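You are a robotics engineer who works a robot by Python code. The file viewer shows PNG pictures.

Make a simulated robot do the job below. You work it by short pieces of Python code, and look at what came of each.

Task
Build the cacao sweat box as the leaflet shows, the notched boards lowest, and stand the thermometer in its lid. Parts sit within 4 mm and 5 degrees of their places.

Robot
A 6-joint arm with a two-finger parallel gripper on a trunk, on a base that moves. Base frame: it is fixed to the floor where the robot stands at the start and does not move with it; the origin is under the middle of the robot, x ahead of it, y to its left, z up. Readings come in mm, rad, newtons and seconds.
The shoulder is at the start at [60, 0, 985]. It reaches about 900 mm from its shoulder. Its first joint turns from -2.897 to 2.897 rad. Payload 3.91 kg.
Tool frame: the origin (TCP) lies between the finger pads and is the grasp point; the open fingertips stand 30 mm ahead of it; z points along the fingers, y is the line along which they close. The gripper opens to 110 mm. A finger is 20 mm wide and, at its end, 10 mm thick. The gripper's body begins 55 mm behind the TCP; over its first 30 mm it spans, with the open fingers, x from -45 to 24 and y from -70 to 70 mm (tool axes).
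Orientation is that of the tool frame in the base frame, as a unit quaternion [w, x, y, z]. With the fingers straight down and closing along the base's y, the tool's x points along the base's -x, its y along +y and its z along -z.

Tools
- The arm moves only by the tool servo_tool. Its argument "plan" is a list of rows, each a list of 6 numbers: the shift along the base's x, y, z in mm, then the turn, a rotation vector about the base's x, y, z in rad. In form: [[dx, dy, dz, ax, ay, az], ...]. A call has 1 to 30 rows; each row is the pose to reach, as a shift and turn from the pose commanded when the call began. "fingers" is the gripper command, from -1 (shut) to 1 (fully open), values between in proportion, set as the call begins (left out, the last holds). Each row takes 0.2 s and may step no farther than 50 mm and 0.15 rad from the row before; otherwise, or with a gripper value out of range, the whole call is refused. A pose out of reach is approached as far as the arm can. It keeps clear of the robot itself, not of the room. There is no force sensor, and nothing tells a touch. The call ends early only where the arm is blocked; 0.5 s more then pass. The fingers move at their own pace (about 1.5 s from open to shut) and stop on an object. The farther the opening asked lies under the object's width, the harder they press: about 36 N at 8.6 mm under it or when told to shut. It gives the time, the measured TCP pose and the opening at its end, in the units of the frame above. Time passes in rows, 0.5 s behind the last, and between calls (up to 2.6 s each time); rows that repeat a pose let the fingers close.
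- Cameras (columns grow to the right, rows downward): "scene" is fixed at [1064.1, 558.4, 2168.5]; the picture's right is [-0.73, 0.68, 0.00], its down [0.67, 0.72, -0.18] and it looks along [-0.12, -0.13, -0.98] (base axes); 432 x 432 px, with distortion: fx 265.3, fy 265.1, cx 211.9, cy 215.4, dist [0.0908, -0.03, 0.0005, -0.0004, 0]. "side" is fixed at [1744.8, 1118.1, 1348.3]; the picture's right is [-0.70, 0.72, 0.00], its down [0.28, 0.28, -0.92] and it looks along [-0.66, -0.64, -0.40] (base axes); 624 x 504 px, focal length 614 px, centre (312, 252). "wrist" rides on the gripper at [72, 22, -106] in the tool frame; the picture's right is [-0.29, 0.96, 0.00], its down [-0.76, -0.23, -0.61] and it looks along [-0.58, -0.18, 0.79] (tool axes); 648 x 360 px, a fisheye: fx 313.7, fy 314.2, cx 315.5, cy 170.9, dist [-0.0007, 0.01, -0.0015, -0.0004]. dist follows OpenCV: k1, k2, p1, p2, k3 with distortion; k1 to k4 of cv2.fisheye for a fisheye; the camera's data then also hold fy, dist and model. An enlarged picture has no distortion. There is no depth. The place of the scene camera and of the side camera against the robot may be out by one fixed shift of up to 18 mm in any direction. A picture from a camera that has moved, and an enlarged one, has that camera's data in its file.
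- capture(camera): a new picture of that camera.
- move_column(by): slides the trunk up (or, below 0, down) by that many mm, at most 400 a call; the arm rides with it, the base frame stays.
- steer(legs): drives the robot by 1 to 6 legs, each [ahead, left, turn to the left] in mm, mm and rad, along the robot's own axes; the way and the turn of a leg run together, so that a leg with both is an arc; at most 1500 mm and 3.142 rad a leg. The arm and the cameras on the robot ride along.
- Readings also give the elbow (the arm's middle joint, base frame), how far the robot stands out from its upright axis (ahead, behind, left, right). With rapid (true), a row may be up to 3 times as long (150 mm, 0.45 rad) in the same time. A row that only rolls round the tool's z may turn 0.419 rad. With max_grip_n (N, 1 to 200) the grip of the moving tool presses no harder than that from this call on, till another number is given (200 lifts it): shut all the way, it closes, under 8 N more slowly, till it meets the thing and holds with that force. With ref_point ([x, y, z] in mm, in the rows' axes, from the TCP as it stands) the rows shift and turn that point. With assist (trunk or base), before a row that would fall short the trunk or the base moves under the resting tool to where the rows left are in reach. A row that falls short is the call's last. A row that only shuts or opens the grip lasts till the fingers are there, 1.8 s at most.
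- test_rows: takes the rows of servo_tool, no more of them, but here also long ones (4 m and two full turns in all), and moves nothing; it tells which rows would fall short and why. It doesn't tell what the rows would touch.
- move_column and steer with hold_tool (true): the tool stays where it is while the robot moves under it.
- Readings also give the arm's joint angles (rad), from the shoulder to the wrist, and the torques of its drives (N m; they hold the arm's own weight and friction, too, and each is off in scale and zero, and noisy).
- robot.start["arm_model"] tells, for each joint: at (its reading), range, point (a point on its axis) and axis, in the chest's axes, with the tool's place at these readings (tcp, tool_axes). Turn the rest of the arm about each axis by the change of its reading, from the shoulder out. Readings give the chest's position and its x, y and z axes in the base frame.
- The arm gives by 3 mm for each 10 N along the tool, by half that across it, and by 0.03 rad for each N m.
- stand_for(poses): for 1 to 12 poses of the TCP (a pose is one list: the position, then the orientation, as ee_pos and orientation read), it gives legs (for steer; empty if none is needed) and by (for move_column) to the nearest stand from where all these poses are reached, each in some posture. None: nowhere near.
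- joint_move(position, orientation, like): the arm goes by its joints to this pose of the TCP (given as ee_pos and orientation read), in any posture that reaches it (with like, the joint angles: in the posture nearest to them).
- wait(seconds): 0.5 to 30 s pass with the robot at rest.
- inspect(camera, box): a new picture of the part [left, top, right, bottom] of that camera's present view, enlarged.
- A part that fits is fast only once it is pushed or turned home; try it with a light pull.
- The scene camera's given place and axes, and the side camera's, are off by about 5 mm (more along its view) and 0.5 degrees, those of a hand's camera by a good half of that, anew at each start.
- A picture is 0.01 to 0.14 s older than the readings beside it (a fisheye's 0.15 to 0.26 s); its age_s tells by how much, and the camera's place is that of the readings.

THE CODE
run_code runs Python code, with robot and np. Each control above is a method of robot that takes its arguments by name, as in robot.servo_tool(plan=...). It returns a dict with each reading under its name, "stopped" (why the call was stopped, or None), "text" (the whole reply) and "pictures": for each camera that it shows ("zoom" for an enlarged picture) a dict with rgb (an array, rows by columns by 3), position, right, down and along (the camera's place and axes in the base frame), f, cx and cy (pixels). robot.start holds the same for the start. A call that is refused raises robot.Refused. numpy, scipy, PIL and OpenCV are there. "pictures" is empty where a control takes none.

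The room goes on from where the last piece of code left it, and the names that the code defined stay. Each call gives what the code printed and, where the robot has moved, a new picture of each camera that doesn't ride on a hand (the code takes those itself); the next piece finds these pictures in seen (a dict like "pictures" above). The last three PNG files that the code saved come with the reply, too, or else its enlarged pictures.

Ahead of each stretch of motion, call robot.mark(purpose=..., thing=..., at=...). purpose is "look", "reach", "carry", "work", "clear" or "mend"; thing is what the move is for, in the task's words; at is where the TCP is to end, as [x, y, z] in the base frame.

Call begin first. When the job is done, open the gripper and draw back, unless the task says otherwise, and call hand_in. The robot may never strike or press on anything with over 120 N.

Request:
begin()

```text
The code runs in /workdir/runs/start0.
clock: 0.0
ee_pos: [325.1, 28.2, 1194.3]
orientation: [0.001, -0.001, 1.0, 0.0]
finger_gap: 110.1
joint angles: [-0.106, -0.103, 0.0, 1.421, 0.0, 1.824, 0.105]
joint torques: [0.14, -3.65, -0.1, -6.02, -0.05, 0.07, 0.09]
elbow: [-7.4, -6.7, 1342.4]
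trunk travel left (down, up): [-425.0, 165.0]
robot x, y, heading: [0.7, -0.9, 0.0]
stands out: [369.0, 296.0, 296.0, 296.0]
chest position: [-0.5, -0.0, 985.0]
chest axes: [[1.0, 0.0, 0.0], [0.0, 1.0, -0.0005], [0.0, 0.0005, 1.0]]
at 0 s; pictures: scene, side
```

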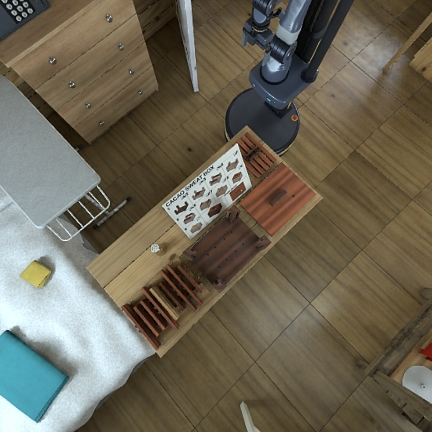

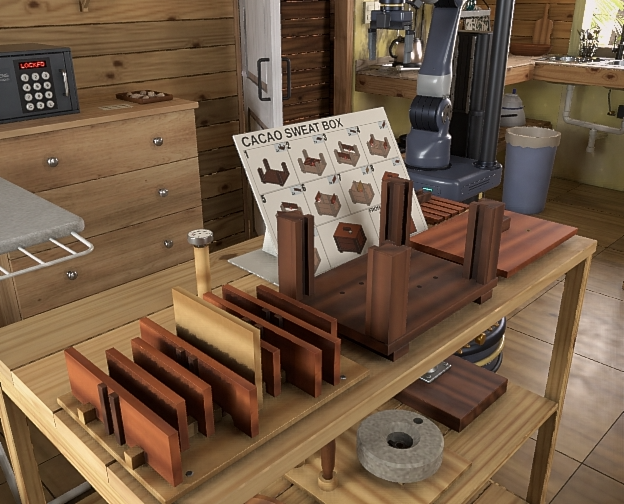

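```python
print(robot.start.keys())
print(robot.start['arm_model'])
from PIL import Image
def save(p,name):
    Image.fromarray(p['rgb']).save(name)
r=robot.inspect(camera='side',box=[225,95,435,285]); save(r['pictures']['zoom'],'a.png'); print(r['text'])
print({k:v for k,v in r['pictures']['zoom'].items() if k!='rgb'}, r['pictures']['zoom']['rgb'].shape)
r=robot.inspect(camera='scene',box=[160,138,260,243]); save(r['pictures']['zoom'],'b.png')
r=robot.capture(camera='wrist'); save(r['pictures']['wrist'],'c.png')
print(r['text'])
```

```text
dict_keys(['stopped', 'text', 'clock', 'ee_pos', 'orientation', 'finger_gap', 'joint angles', 'joint torques', 'elbow', 'trunk travel left (down, up)', 'robot x, y, heading', 'stands out', 'chest position', 'chest axes', 'pictures', 'arm_model'])
{'at': [-0.10629, -0.10367, 0.0, 1.4207, -0.00017, 1.82439, 0.10524], 'range': [[-2.86234, 2.86234], [-1.46608, 2.05949], [0.0, 0.0], [0.03491, 2.6529], [-2.86234, 2.86234], [-2.00713, 2.00713], [-3.00197, 3.00197]], 'point': [[60.0, -0.4, -165.5], [60.0, -0.5, 0.2], [48.8, -1.7, 108.8], [-7.1, -7.8, 359.1], [103.9, 4.0, 357.1], [323.8, 27.4, 414.4], [323.8, 27.5, 344.4]], 'axis': [[0.0, 0.0005, -1.0], [-0.106, 0.9944, 0.0005], [0.0, 0.0, 0.0], [-0.106, 0.9944, 0.0005], [0.9625, 0.1025, 0.2511], [-0.106, 0.9944, 0.0003], [0.0002, 0.0004, -1.0]], 'slides': [False, False, False, False, False, False, False], 'tcp': [323.8, 27.5, 209.4], 'tool_axes': [[-1.0, -0.0009, -0.0002], [-0.0009, 1.0, 0.0004], [0.0002, 0.0004, -1.0]]}
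2.65 times; it has an f, cx and cy of its own
{'position': array([1744.8, 1118.1, 1348.3]), 'right': array([-0.6982,  0.7159,  0.    ]), 'down': array([ 0.2839,  0.2768, -0.918 ]), 'along': array([-0.6572, -0.641 , -0.3965]), 'f': 1627.9, 'cx': 264.3, 'cy': 416.5, 'age_s': 0.094} (504, 624, 3)
taken
at 0 s; pictures: a.png, b.png, c.png
```

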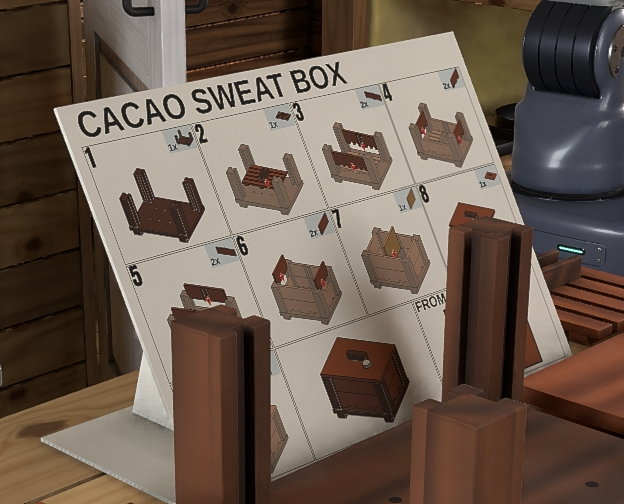

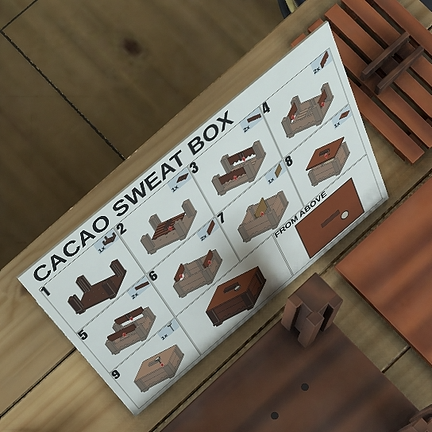

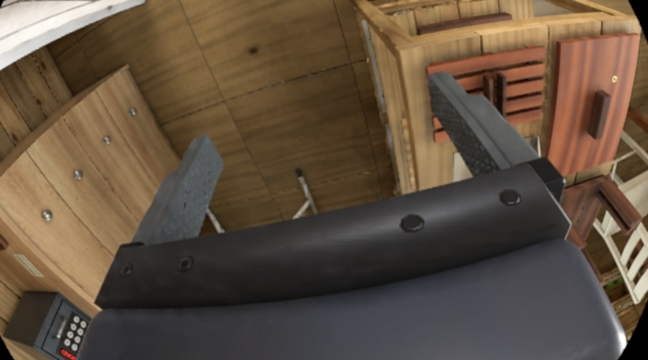

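```python
def zoom(cam,box,name=None,up=1):
    p=robot.inspect(camera=cam,box=[float(b) for b in box])['pictures']['zoom']
    if name:
        im=Image.fromarray(p['rgb'])
        if up!=1: im=im.resize((int(im.width*up),int(im.height*up)),Image.LANCZOS)
        im.save(name)
    return p
zoom('side',[240,125,340,205],'a.png',1.6)
zoom('side',[315,105,415,185],'b.png',1.6)
zoom('side',[290,165,400,255],'c.png',1.6)
```

```text
at 0 s; pictures: a.png, b.png, c.png
```

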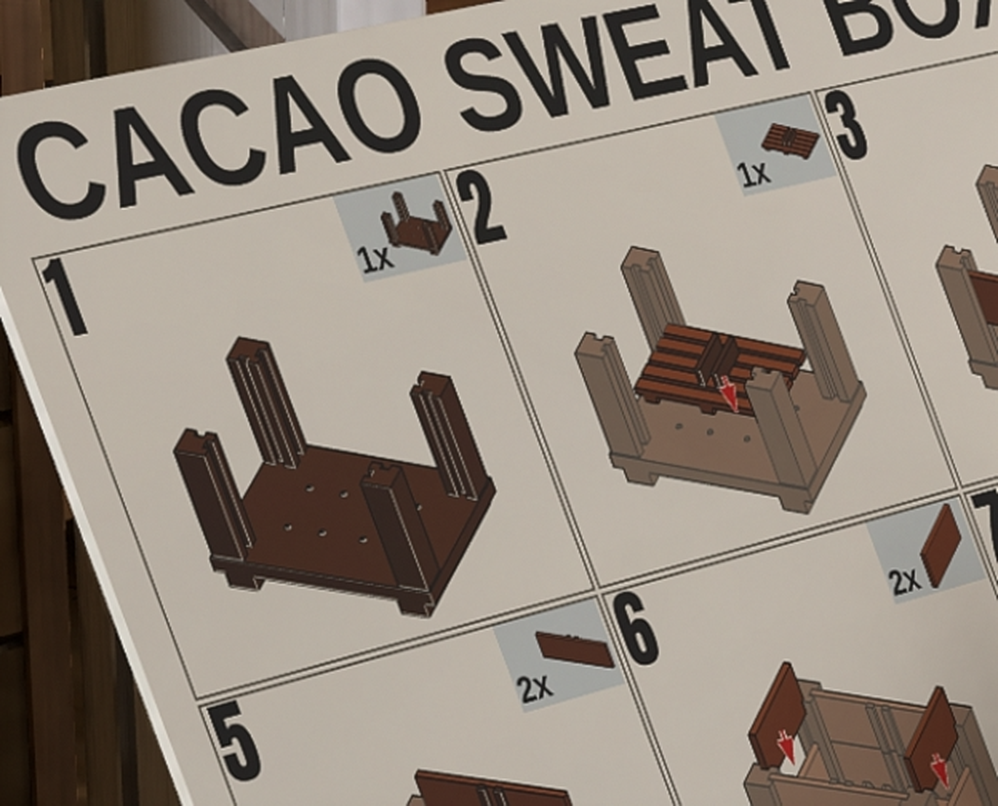

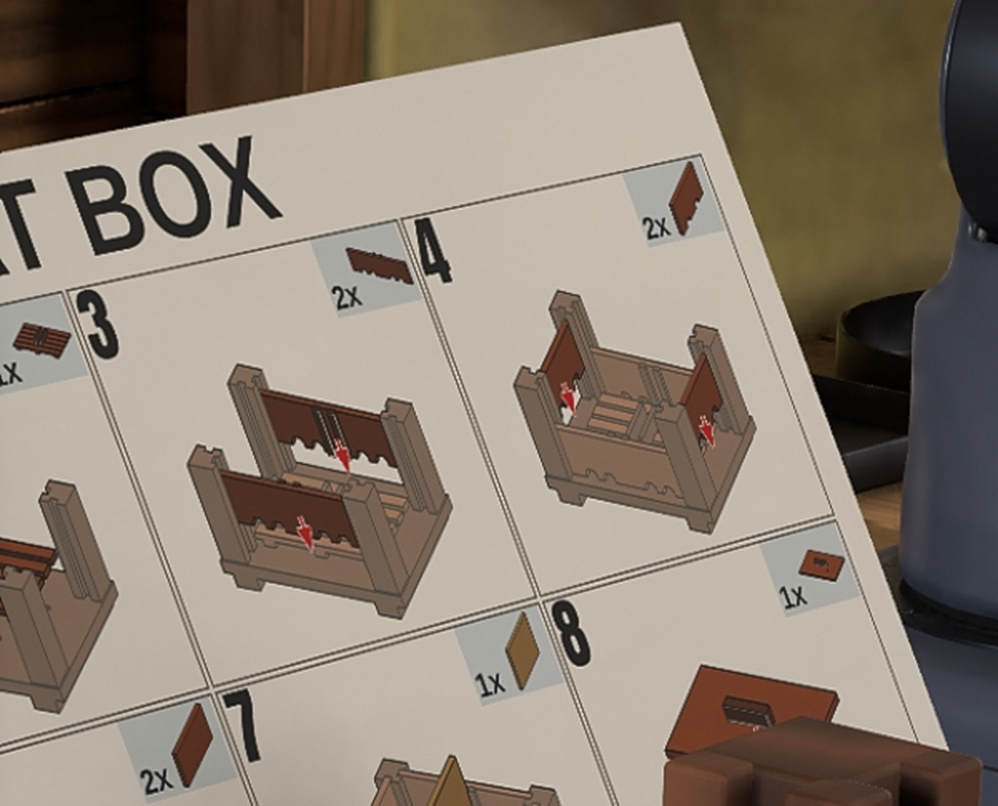

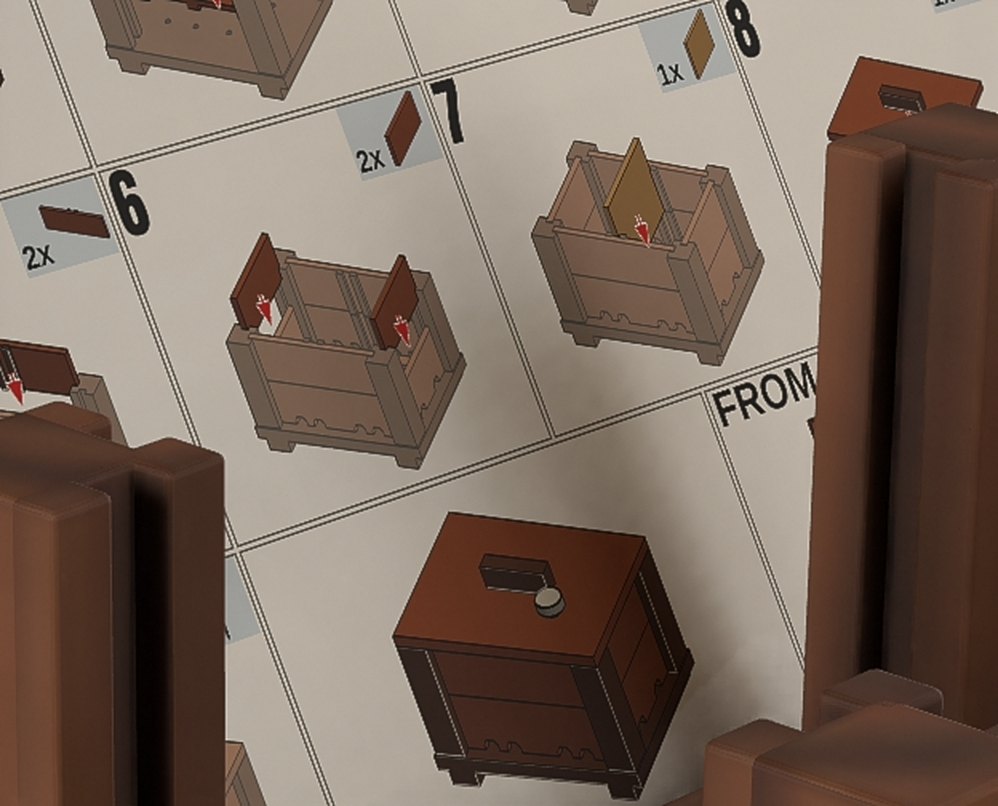

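```python
zoom('scene',[165,188,220,243],'a.png',2.2)
zoom('scene',[200,150,255,205],'b.png',2.2)
zoom('scene',[195,175,250,230],'c.png',2.2)
```

```text
at 0 s; pictures: a.png, b.png, c.png
```

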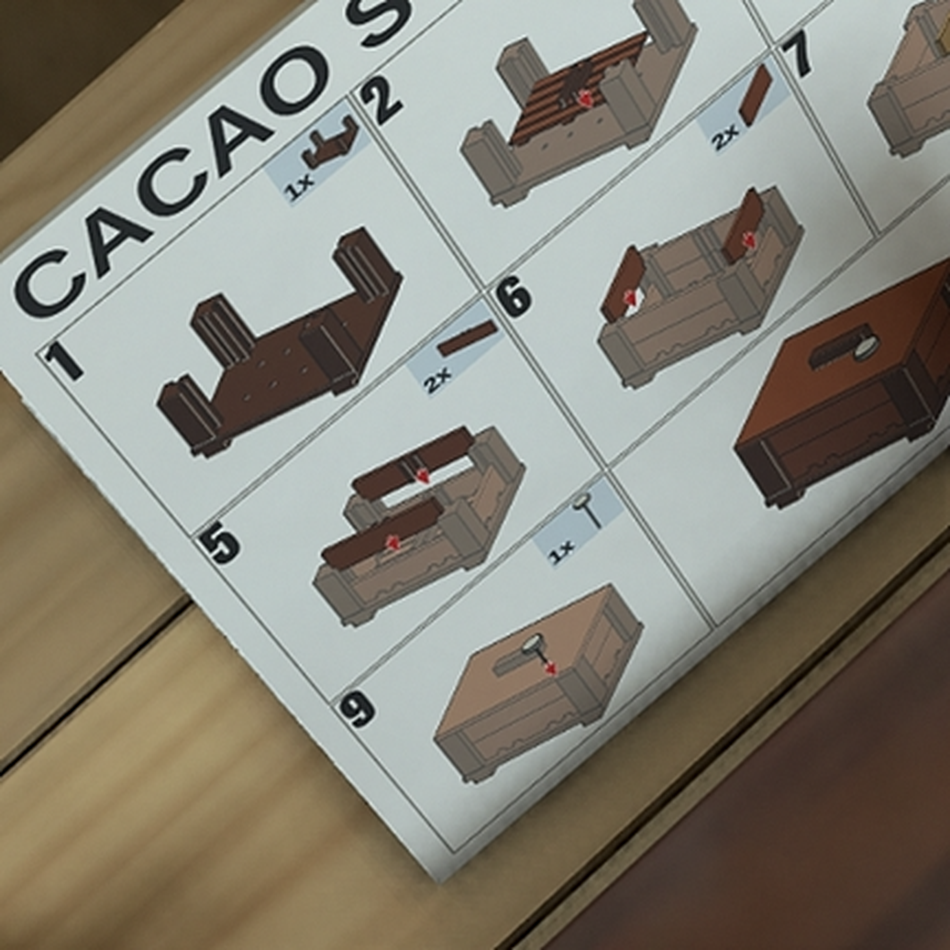

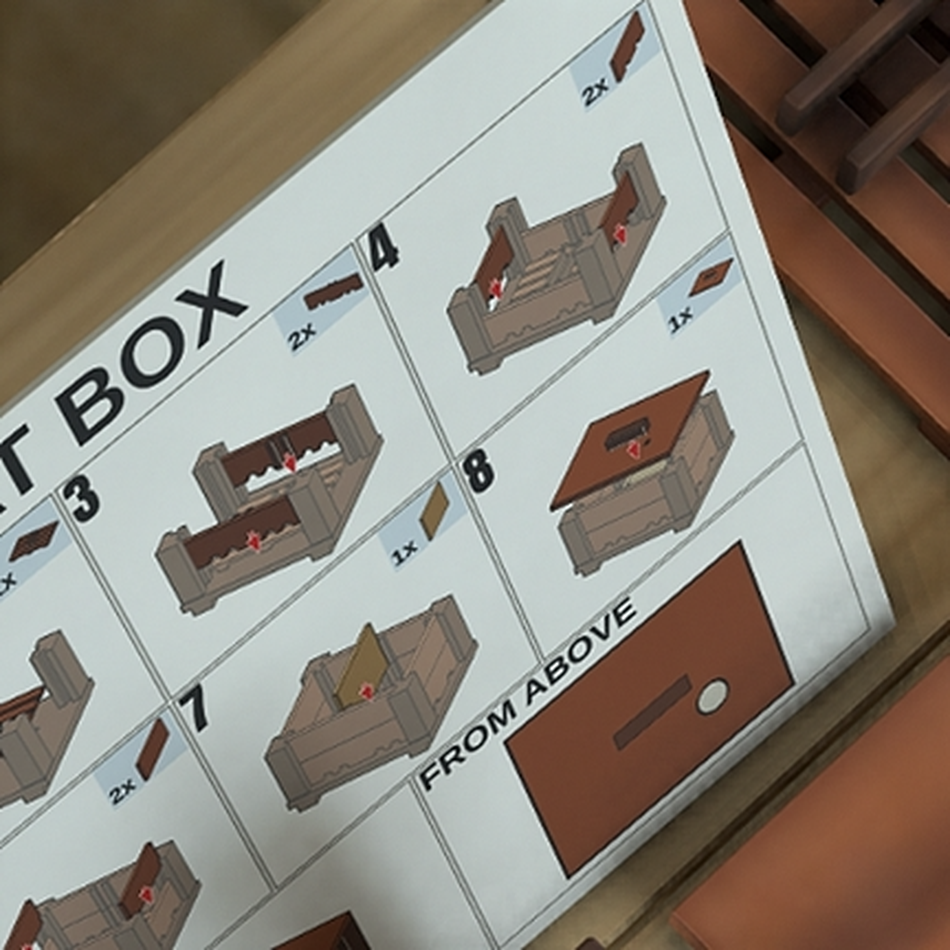

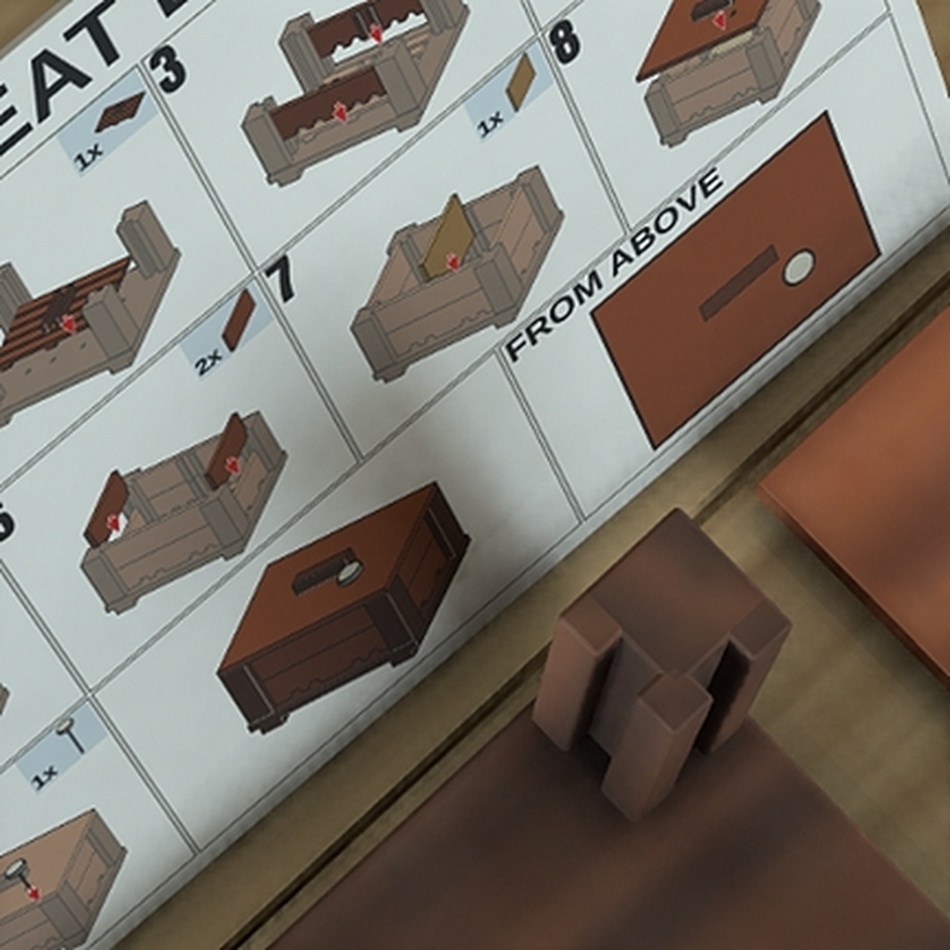

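```python
zoom('scene',[112,250,216,354],'a.png',2.2)
zoom('scene',[180,200,276,296],'b.png',2.2)
zoom('scene',[225,125,330,230],'c.png',2.2)
```

```text
at 0 s; pictures: a.png, b.png, c.png
```

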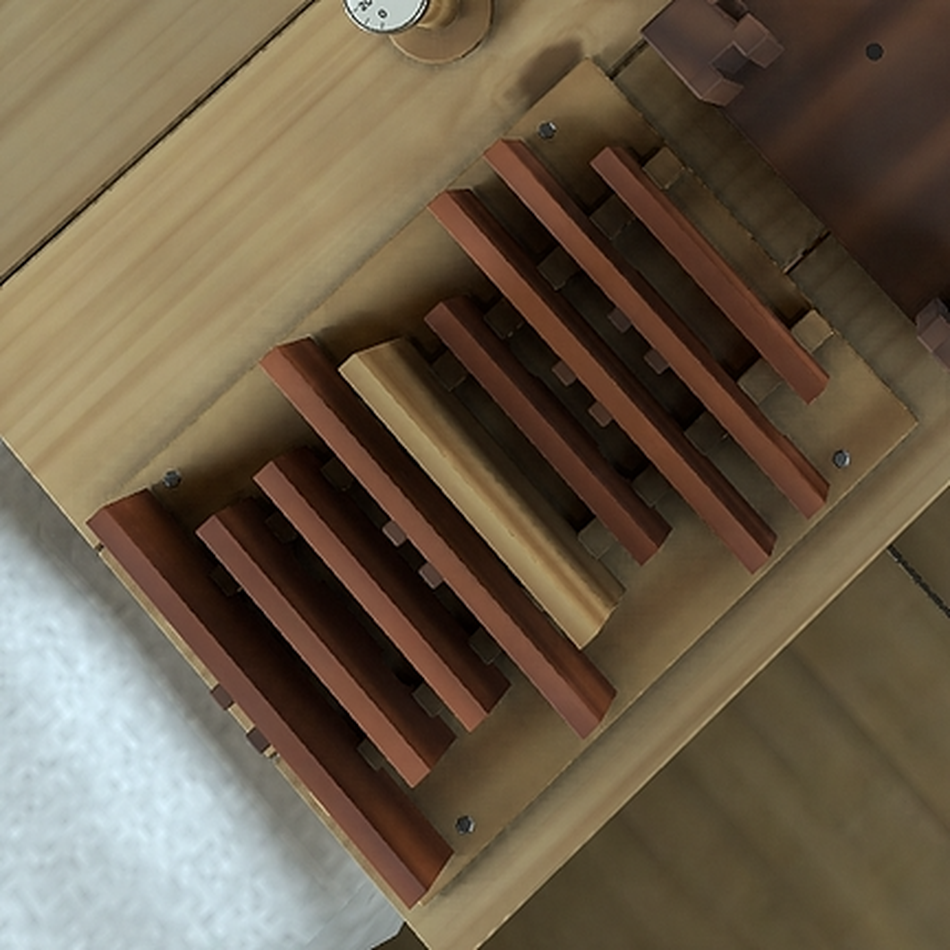

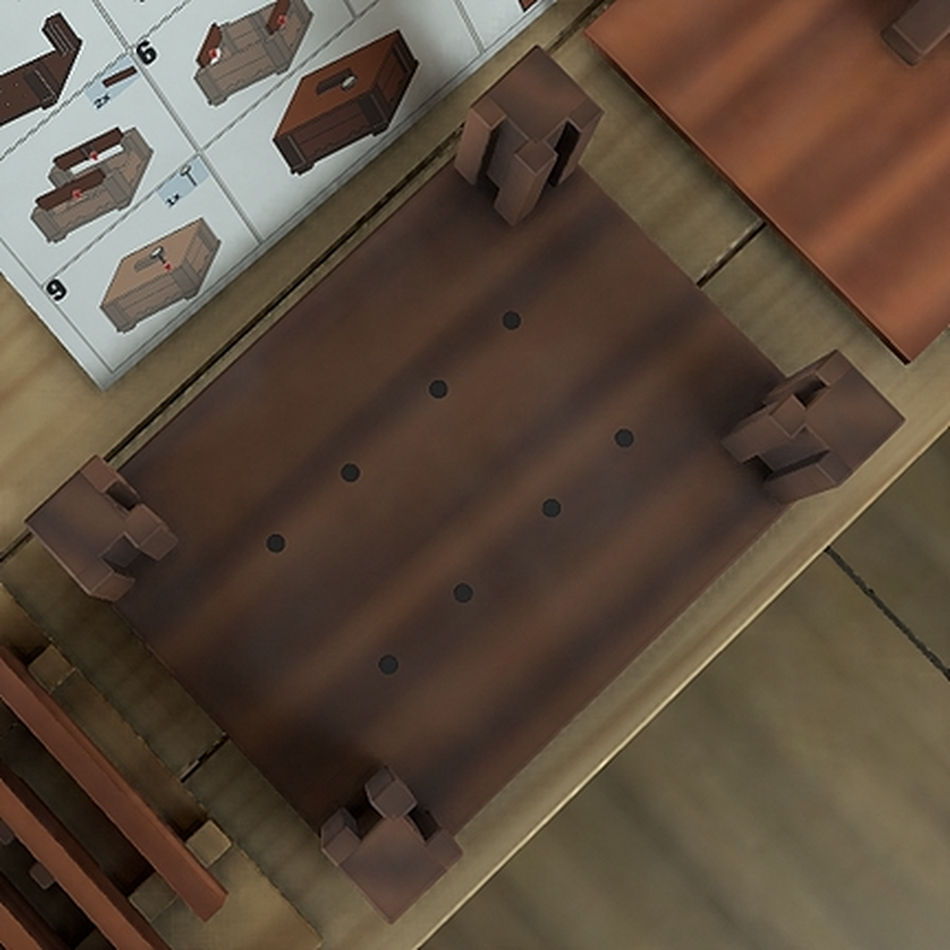

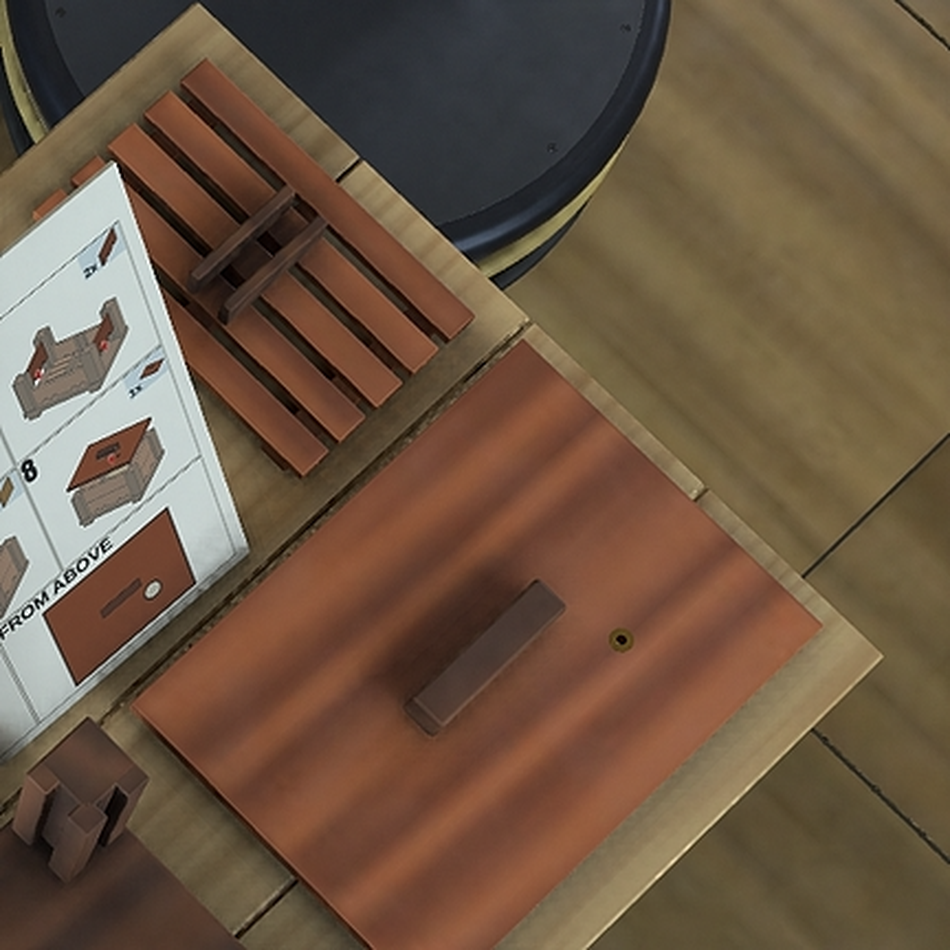

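```python
zoom('side',[50,270,370,504],'a.png',2)
zoom('side',[260,160,520,370],'b.png',2)
zoom('side',[150,215,274,315],'c.png',1.6)
```

```text
at 0 s; pictures: a.png, b.png, c.png
```

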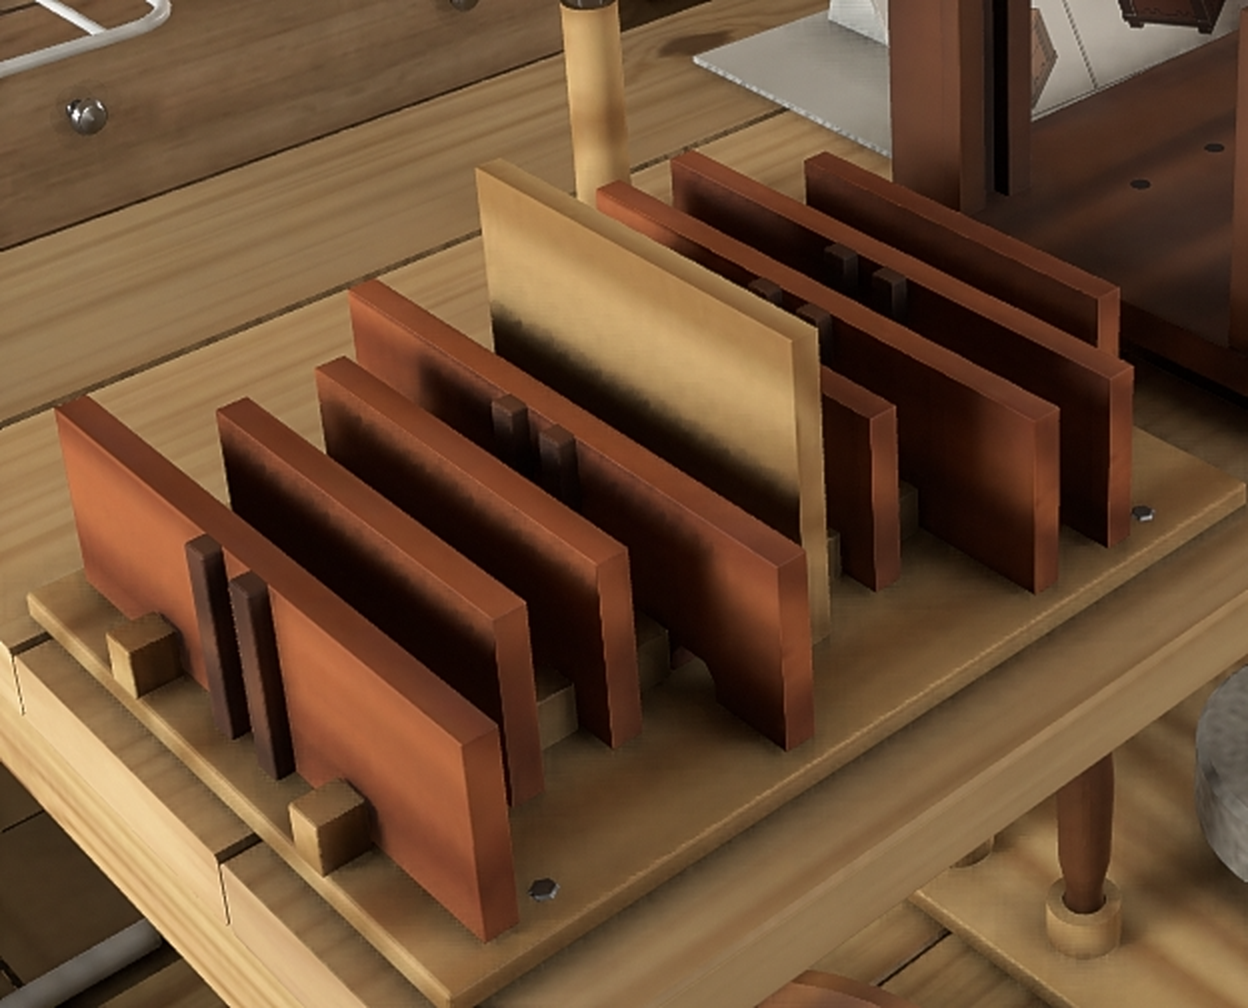

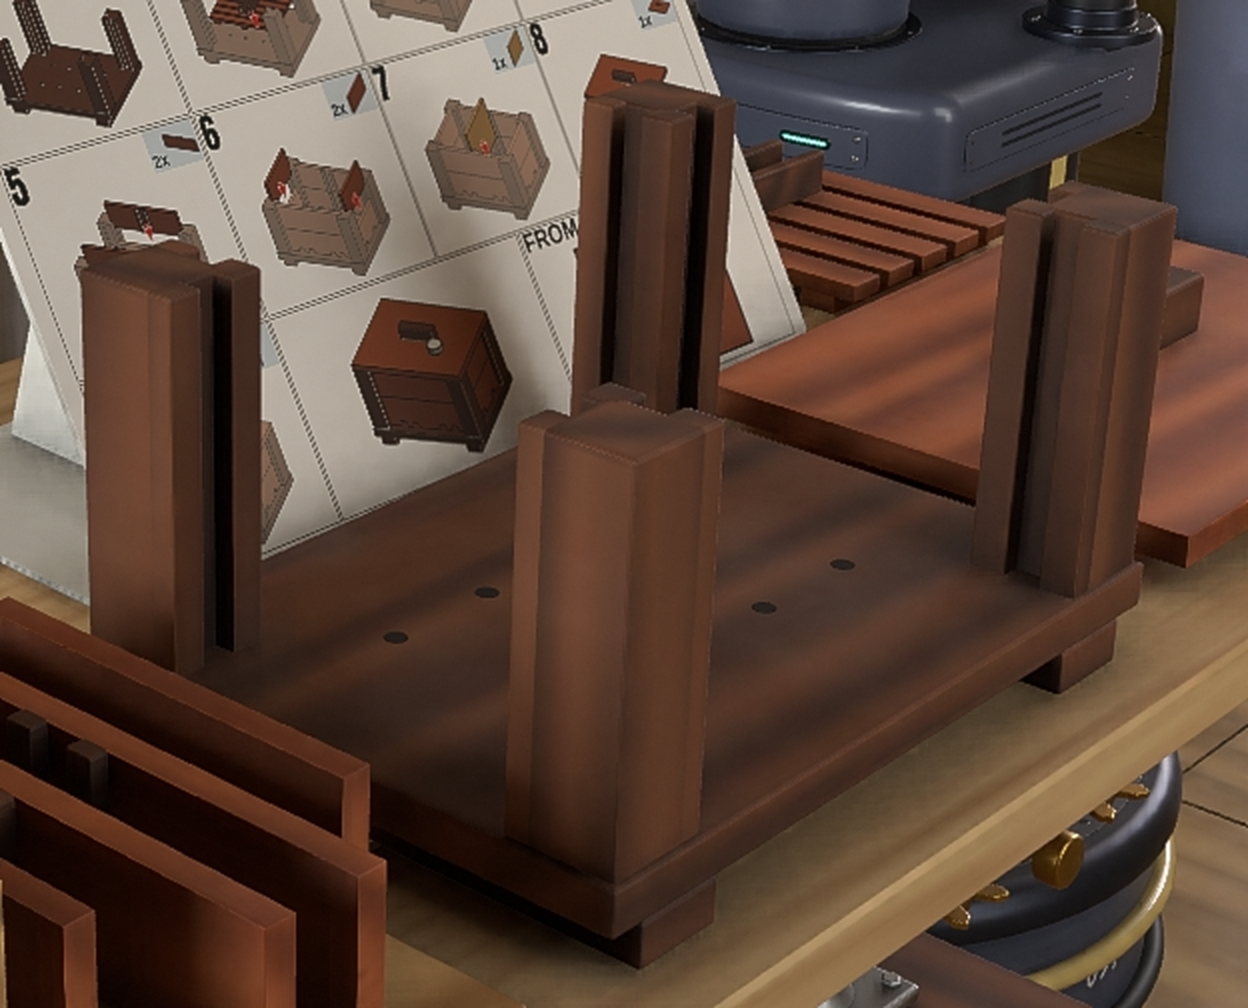

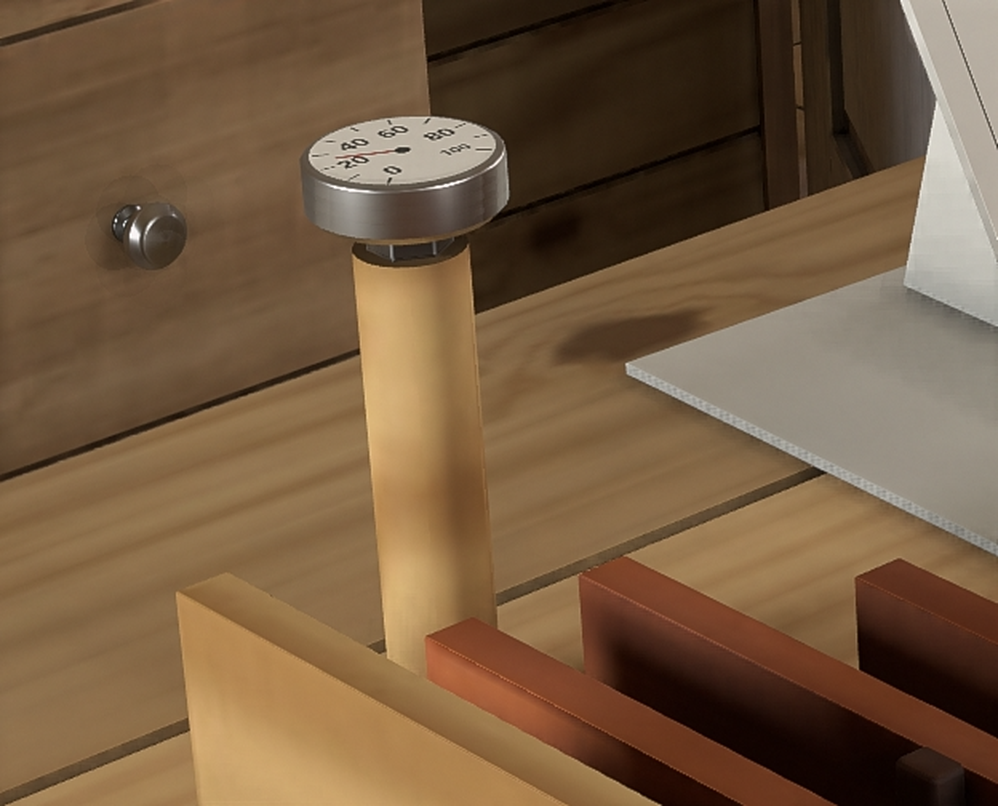

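```python
import cv2
from scipy.spatial.transform import Rotation as Rot
from scipy.optimize import least_squares
np.set_printoptions(precision=2,suppress=True,linewidth=160)
def zoom(cam,box,name=None,up=1):
    p=dict(robot.inspect(camera=cam,box=[float(b) for b in box])['pictures']['zoom'])
    p['cam']=cam
    if up!=1:
        im=Image.fromarray(p['rgb']); W,H=im.size
        im=im.resize((int(W*up),int(H*up)),Image.LANCZOS)
        s=im.width/W
        p['rgb']=np.array(im); p['f']*=s; p['cx']*=s; p['cy']*=s
    if name: Image.fromarray(p['rgb']).save(name)
    return p
def ray(p,u,v):
    d=np.array(p['right'])*(u-p['cx'])/p['f']+np.array(p['down'])*(v-p['cy'])/p['f']+np.array(p['along'])
    return np.array(p['position'],float),d/np.linalg.norm(d)
def tri(*obs):
    A=np.zeros((3,3));b=np.zeros(3);rs=[ray(*o) for o in obs]
    for o,d in rs:
        M=np.eye(3)-np.outer(d,d);A+=M;b+=M@o
    x=np.linalg.solve(A,b)
    return x,[round(float(np.linalg.norm(np.cross(x-o,d))),1) for o,d in rs]
def onz(p,u,v,z):
    o,d=ray(p,u,v);return o+d*(z-o[2])/d[2]
S1=zoom('scene',[112,250,216,354],None,2.2)
S2=zoom('scene',[180,200,276,296],None,2.2)
S3=zoom('scene',[225,125,330,230],None,2.2)
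D1=zoom('side',[50,270,370,504],None,2)
D2=zoom('side',[260,160,520,370],None,2)
print('holes')
for a,b in [((276,543),(396,637)),((350,472),(487,593)),((551,508),(764,607)),((624,438),(842,564))]:
    print(tri((S2,*a),(D2,*b)))
print('post outer corners')
for a,b in [((390,922),(636,462)),((25,521),(82,270)),((905,419),(1177,207)),((538,45),(650,82))]:
    print(tri((S2,*a),(D2,*b)))
print('boards')
for a,b in [((412,908),(463,742)),((88,523),(55,408)),((581,648),(793,340)),((339,368),(476,168)),((808,403),(1098,296)),((591,162),(805,161)),((464,825),(543,888)),((842,458),(1142,513))]:
    print(tri((S1,*a),(D1,*b)))
print(robot.start['pictures']['scene'].keys())
```

```text
holes
(array([1047.59,  511.19,  874.88]), [0.9, 0.9])
(array([997.73, 510.81, 874.35]), [0.8, 0.8])
(array([938.26, 590.27, 875.16]), [0.9, 0.9])
(array([888.6 , 590.17, 875.1 ]), [0.9, 0.9])
post outer corners
(array([1122.34,  665.08, 1012.93]), [1.1, 1.1])
(array([1122.71,  434.69, 1011.98]), [0.9, 0.9])
(array([ 811.65,  664.89, 1013.11]), [0.7, 0.7])
(array([ 812.22,  434.43, 1011.33]), [0.7, 0.7])
boards
(array([1482.72,  656.95,  920.03]), [1.7, 1.7])
(array([1483.28,  417.72,  918.23]), [0.8, 0.8])
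(array([1335.56,  622.07,  966.28]), [1.2, 1.2])
(array([1335.7 ,  449.87,  964.97]), [0.9, 0.9])
(array([1188.65,  615.45,  918.96]), [1.2, 1.2])
(array([1189.17,  455.94,  917.36]), [0.9, 0.9])
(array([1460.47,  651.31,  851.3 ]), [1.0, 1.0])
(array([1201.56,  650.47,  849.52]), [1.6, 1.6])
dict_keys(['position', 'right', 'down', 'along', 'f', 'cx', 'cy', 'fy', 'dist', 'model', 'age_s', 'rgb'])
at 0 s; pictures: 019_zoom.png, 020_zoom.png, 021_zoom.png
```

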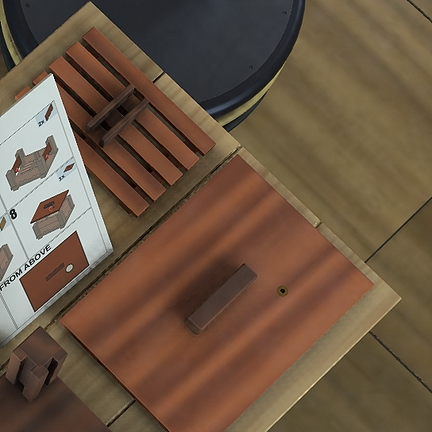

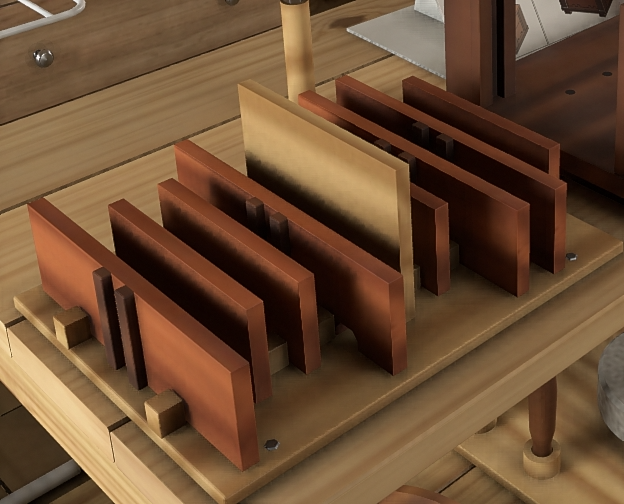

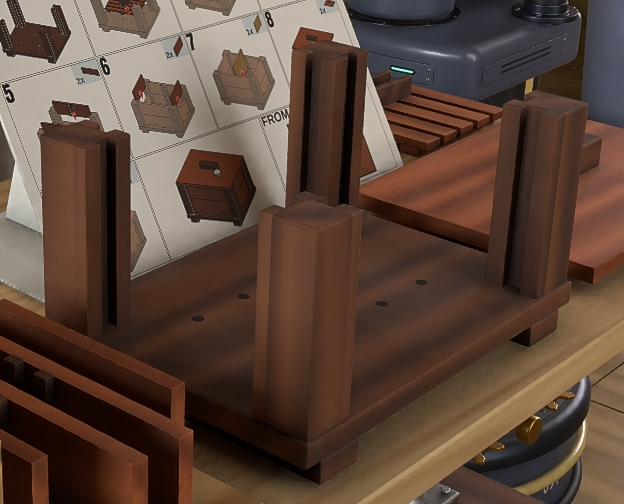

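```python
def proj(p,X):
    X=np.asarray(X,float)-np.array(p['position'])
    x=X@np.array(p['right']);y=X@np.array(p['down']);z=X@np.array(p['along'])
    if 'dist' in p and p.get('model') is not None:
        d=p['dist']
        if 'fish' in str(p['model']):
            r=np.hypot(x,y);th=np.arctan2(r,z);td=th*(1+d[0]*th**2+d[1]*th**4+d[2]*th**6+d[3]*th**8)
            s=td/np.maximum(r,1e-9)
            return np.stack([p['f']*x*s+p['cx'],p['fy']*y*s+p['cy']],-1)
        a=x/z;b=y/z;r2=a*a+b*b;k=1+d[0]*r2+d[1]*r2**2+d[4]*r2**3
        return np.stack([p['f']*(a*k+2*d[2]*a*b+d[3]*(r2+2*a*a))+p['cx'],p['fy']*(b*k+d[2]*(r2+2*b*b)+2*d[3]*a*b)+p['cy']],-1)
    return np.stack([p['f']*x/z+p['cx'],p['f']*y/z+p['cy']],-1)
def ortho(p,x0,x1,y0,y1,z,s,name=None,grid=None):
    xs=np.arange(x0,x1,1/s);ys=np.arange(y1,y0,-1/s)
    X,Y=np.meshgrid(xs,ys);uv=proj(p,np.stack([X,Y,np.full_like(X,z)],-1)).astype(np.float32)-0.5
    im=cv2.remap(p['rgb'],uv[...,0],uv[...,1],cv2.INTER_CUBIC)
    if grid:
        for x in np.arange(np.ceil(x0/grid)*grid,x1,grid):
            u=int(round((x-x0)*s));cv2.line(im,(u,0),(u,12),(0,255,0),1);cv2.putText(im,'%d'%x,(u+2,24),0,0.4,(0,255,0),1)
            for y in np.arange(np.ceil(y0/grid)*grid,y1,grid):
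                cv2.circle(im,(u,int(round((y1-y)*s))),1,(0,255,0),-1)
        for y in np.arange(np.ceil(y0/grid)*grid,y1,grid):
            v=int(round((y1-y)*s));cv2.line(im,(0,v),(12,v),(0,255,0),1);cv2.putText(im,'%d'%y,(14,v+4),0,0.4,(0,255,0),1)
    if name: Image.fromarray(im).save(name)
    return im
sc=robot.start['pictures']['scene'];print(sc['model'])
ortho(sc,-600,2400,-800,2000,0,0.35,'a.png',200)
P=zoom('scene',[80,115,330,365])
ortho(P,350,1600,100,800,840,1,'b.png',100)
zoom('scene',[200,0,340,140],'c.png',2)
for uv in [(197,3),(884,657)]: print(onz(S3,*uv,840))
```

```text
radial
[425.43 147.19 840.  ]
[422.27 698.51 840.  ]
at 0 s; pictures: a.png, b.png, c.png
```

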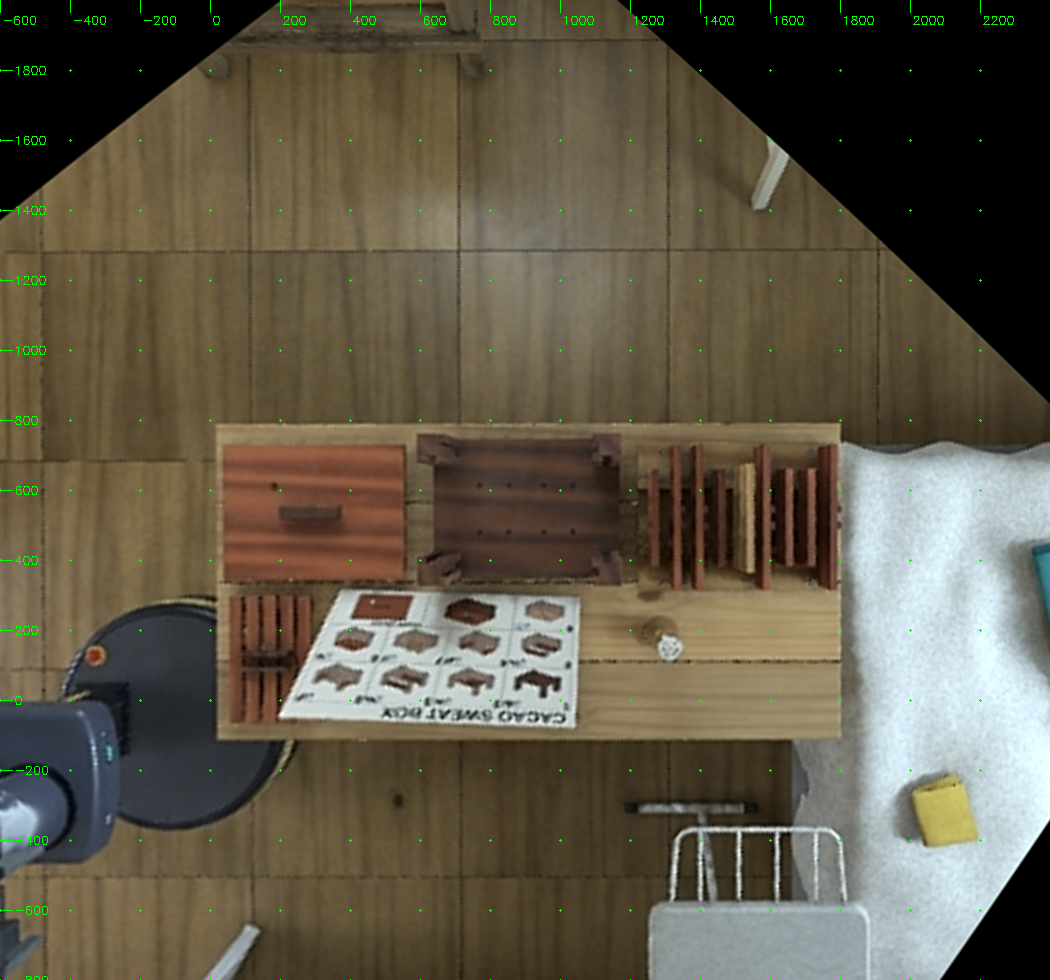

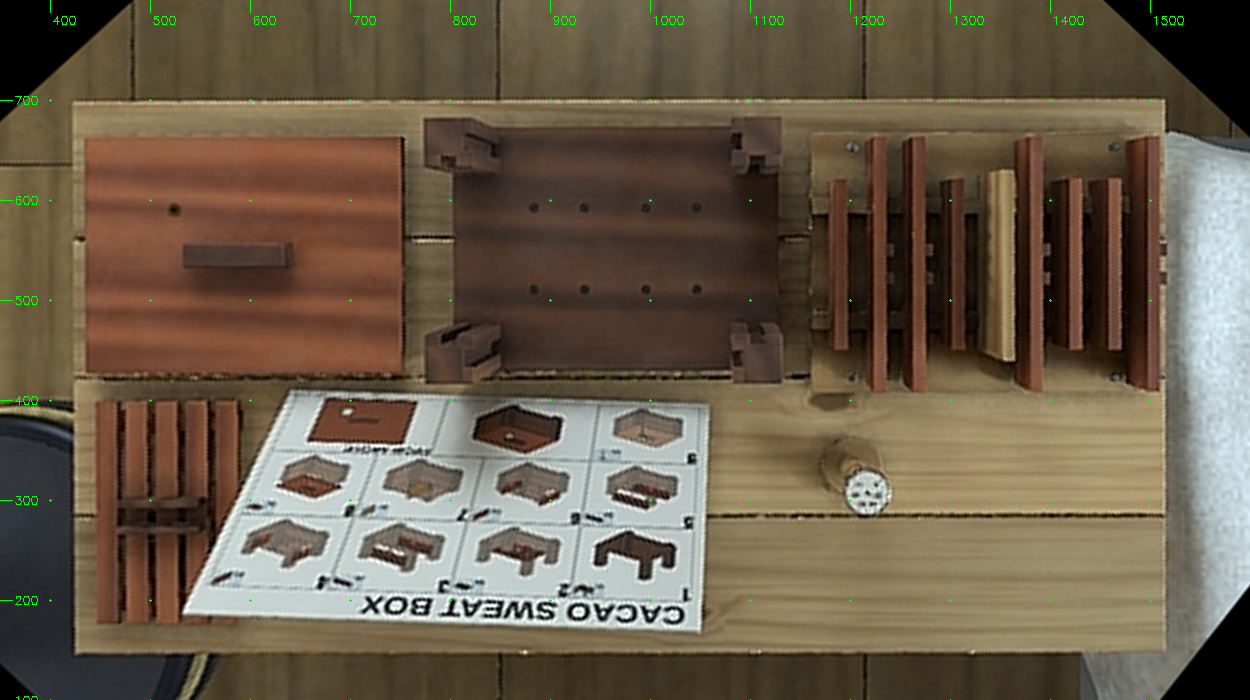

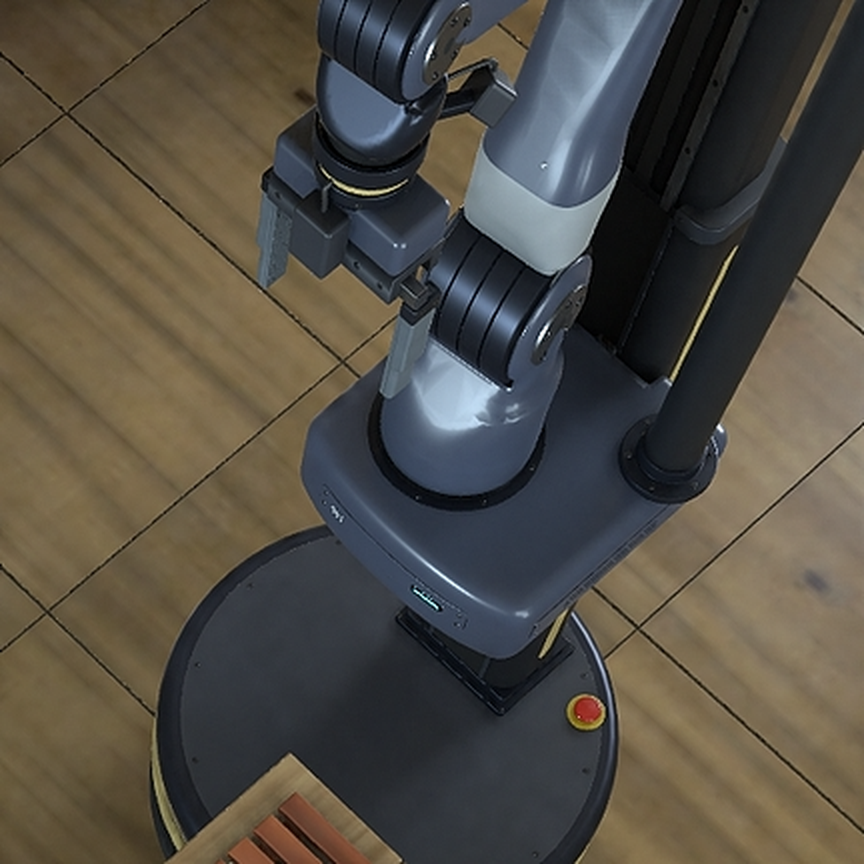

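```python
def gam(im,g=0.5): return (255*(im/255.)**g).astype(np.uint8)
def zavg(cam,box,n=6):
    ps=[zoom(cam,box) for i in range(n)]
    p=dict(ps[0]);p['rgb']=np.mean([q['rgb'].astype(float) for q in ps],0)
    return p
def show(p,name,up=2,g=1):
    im=np.clip(255*(np.asarray(p['rgb'],float)/255.)**g,0,255).astype(np.uint8)
    Image.fromarray(im).resize((int(im.shape[1]*up),int(im.shape[0]*up)),Image.LANCZOS).save(name)
show(zavg('scene',[120,290,185,355],3),'a.png',2.5,0.5)
show(zavg('scene',[148,255,213,320],3),'b.png',2.5,0.5)
show(zavg('side',[240,330,360,427],3),'c.png',2,0.5)
```

```text
at 0 s; pictures: a.png, b.png, c.png
```

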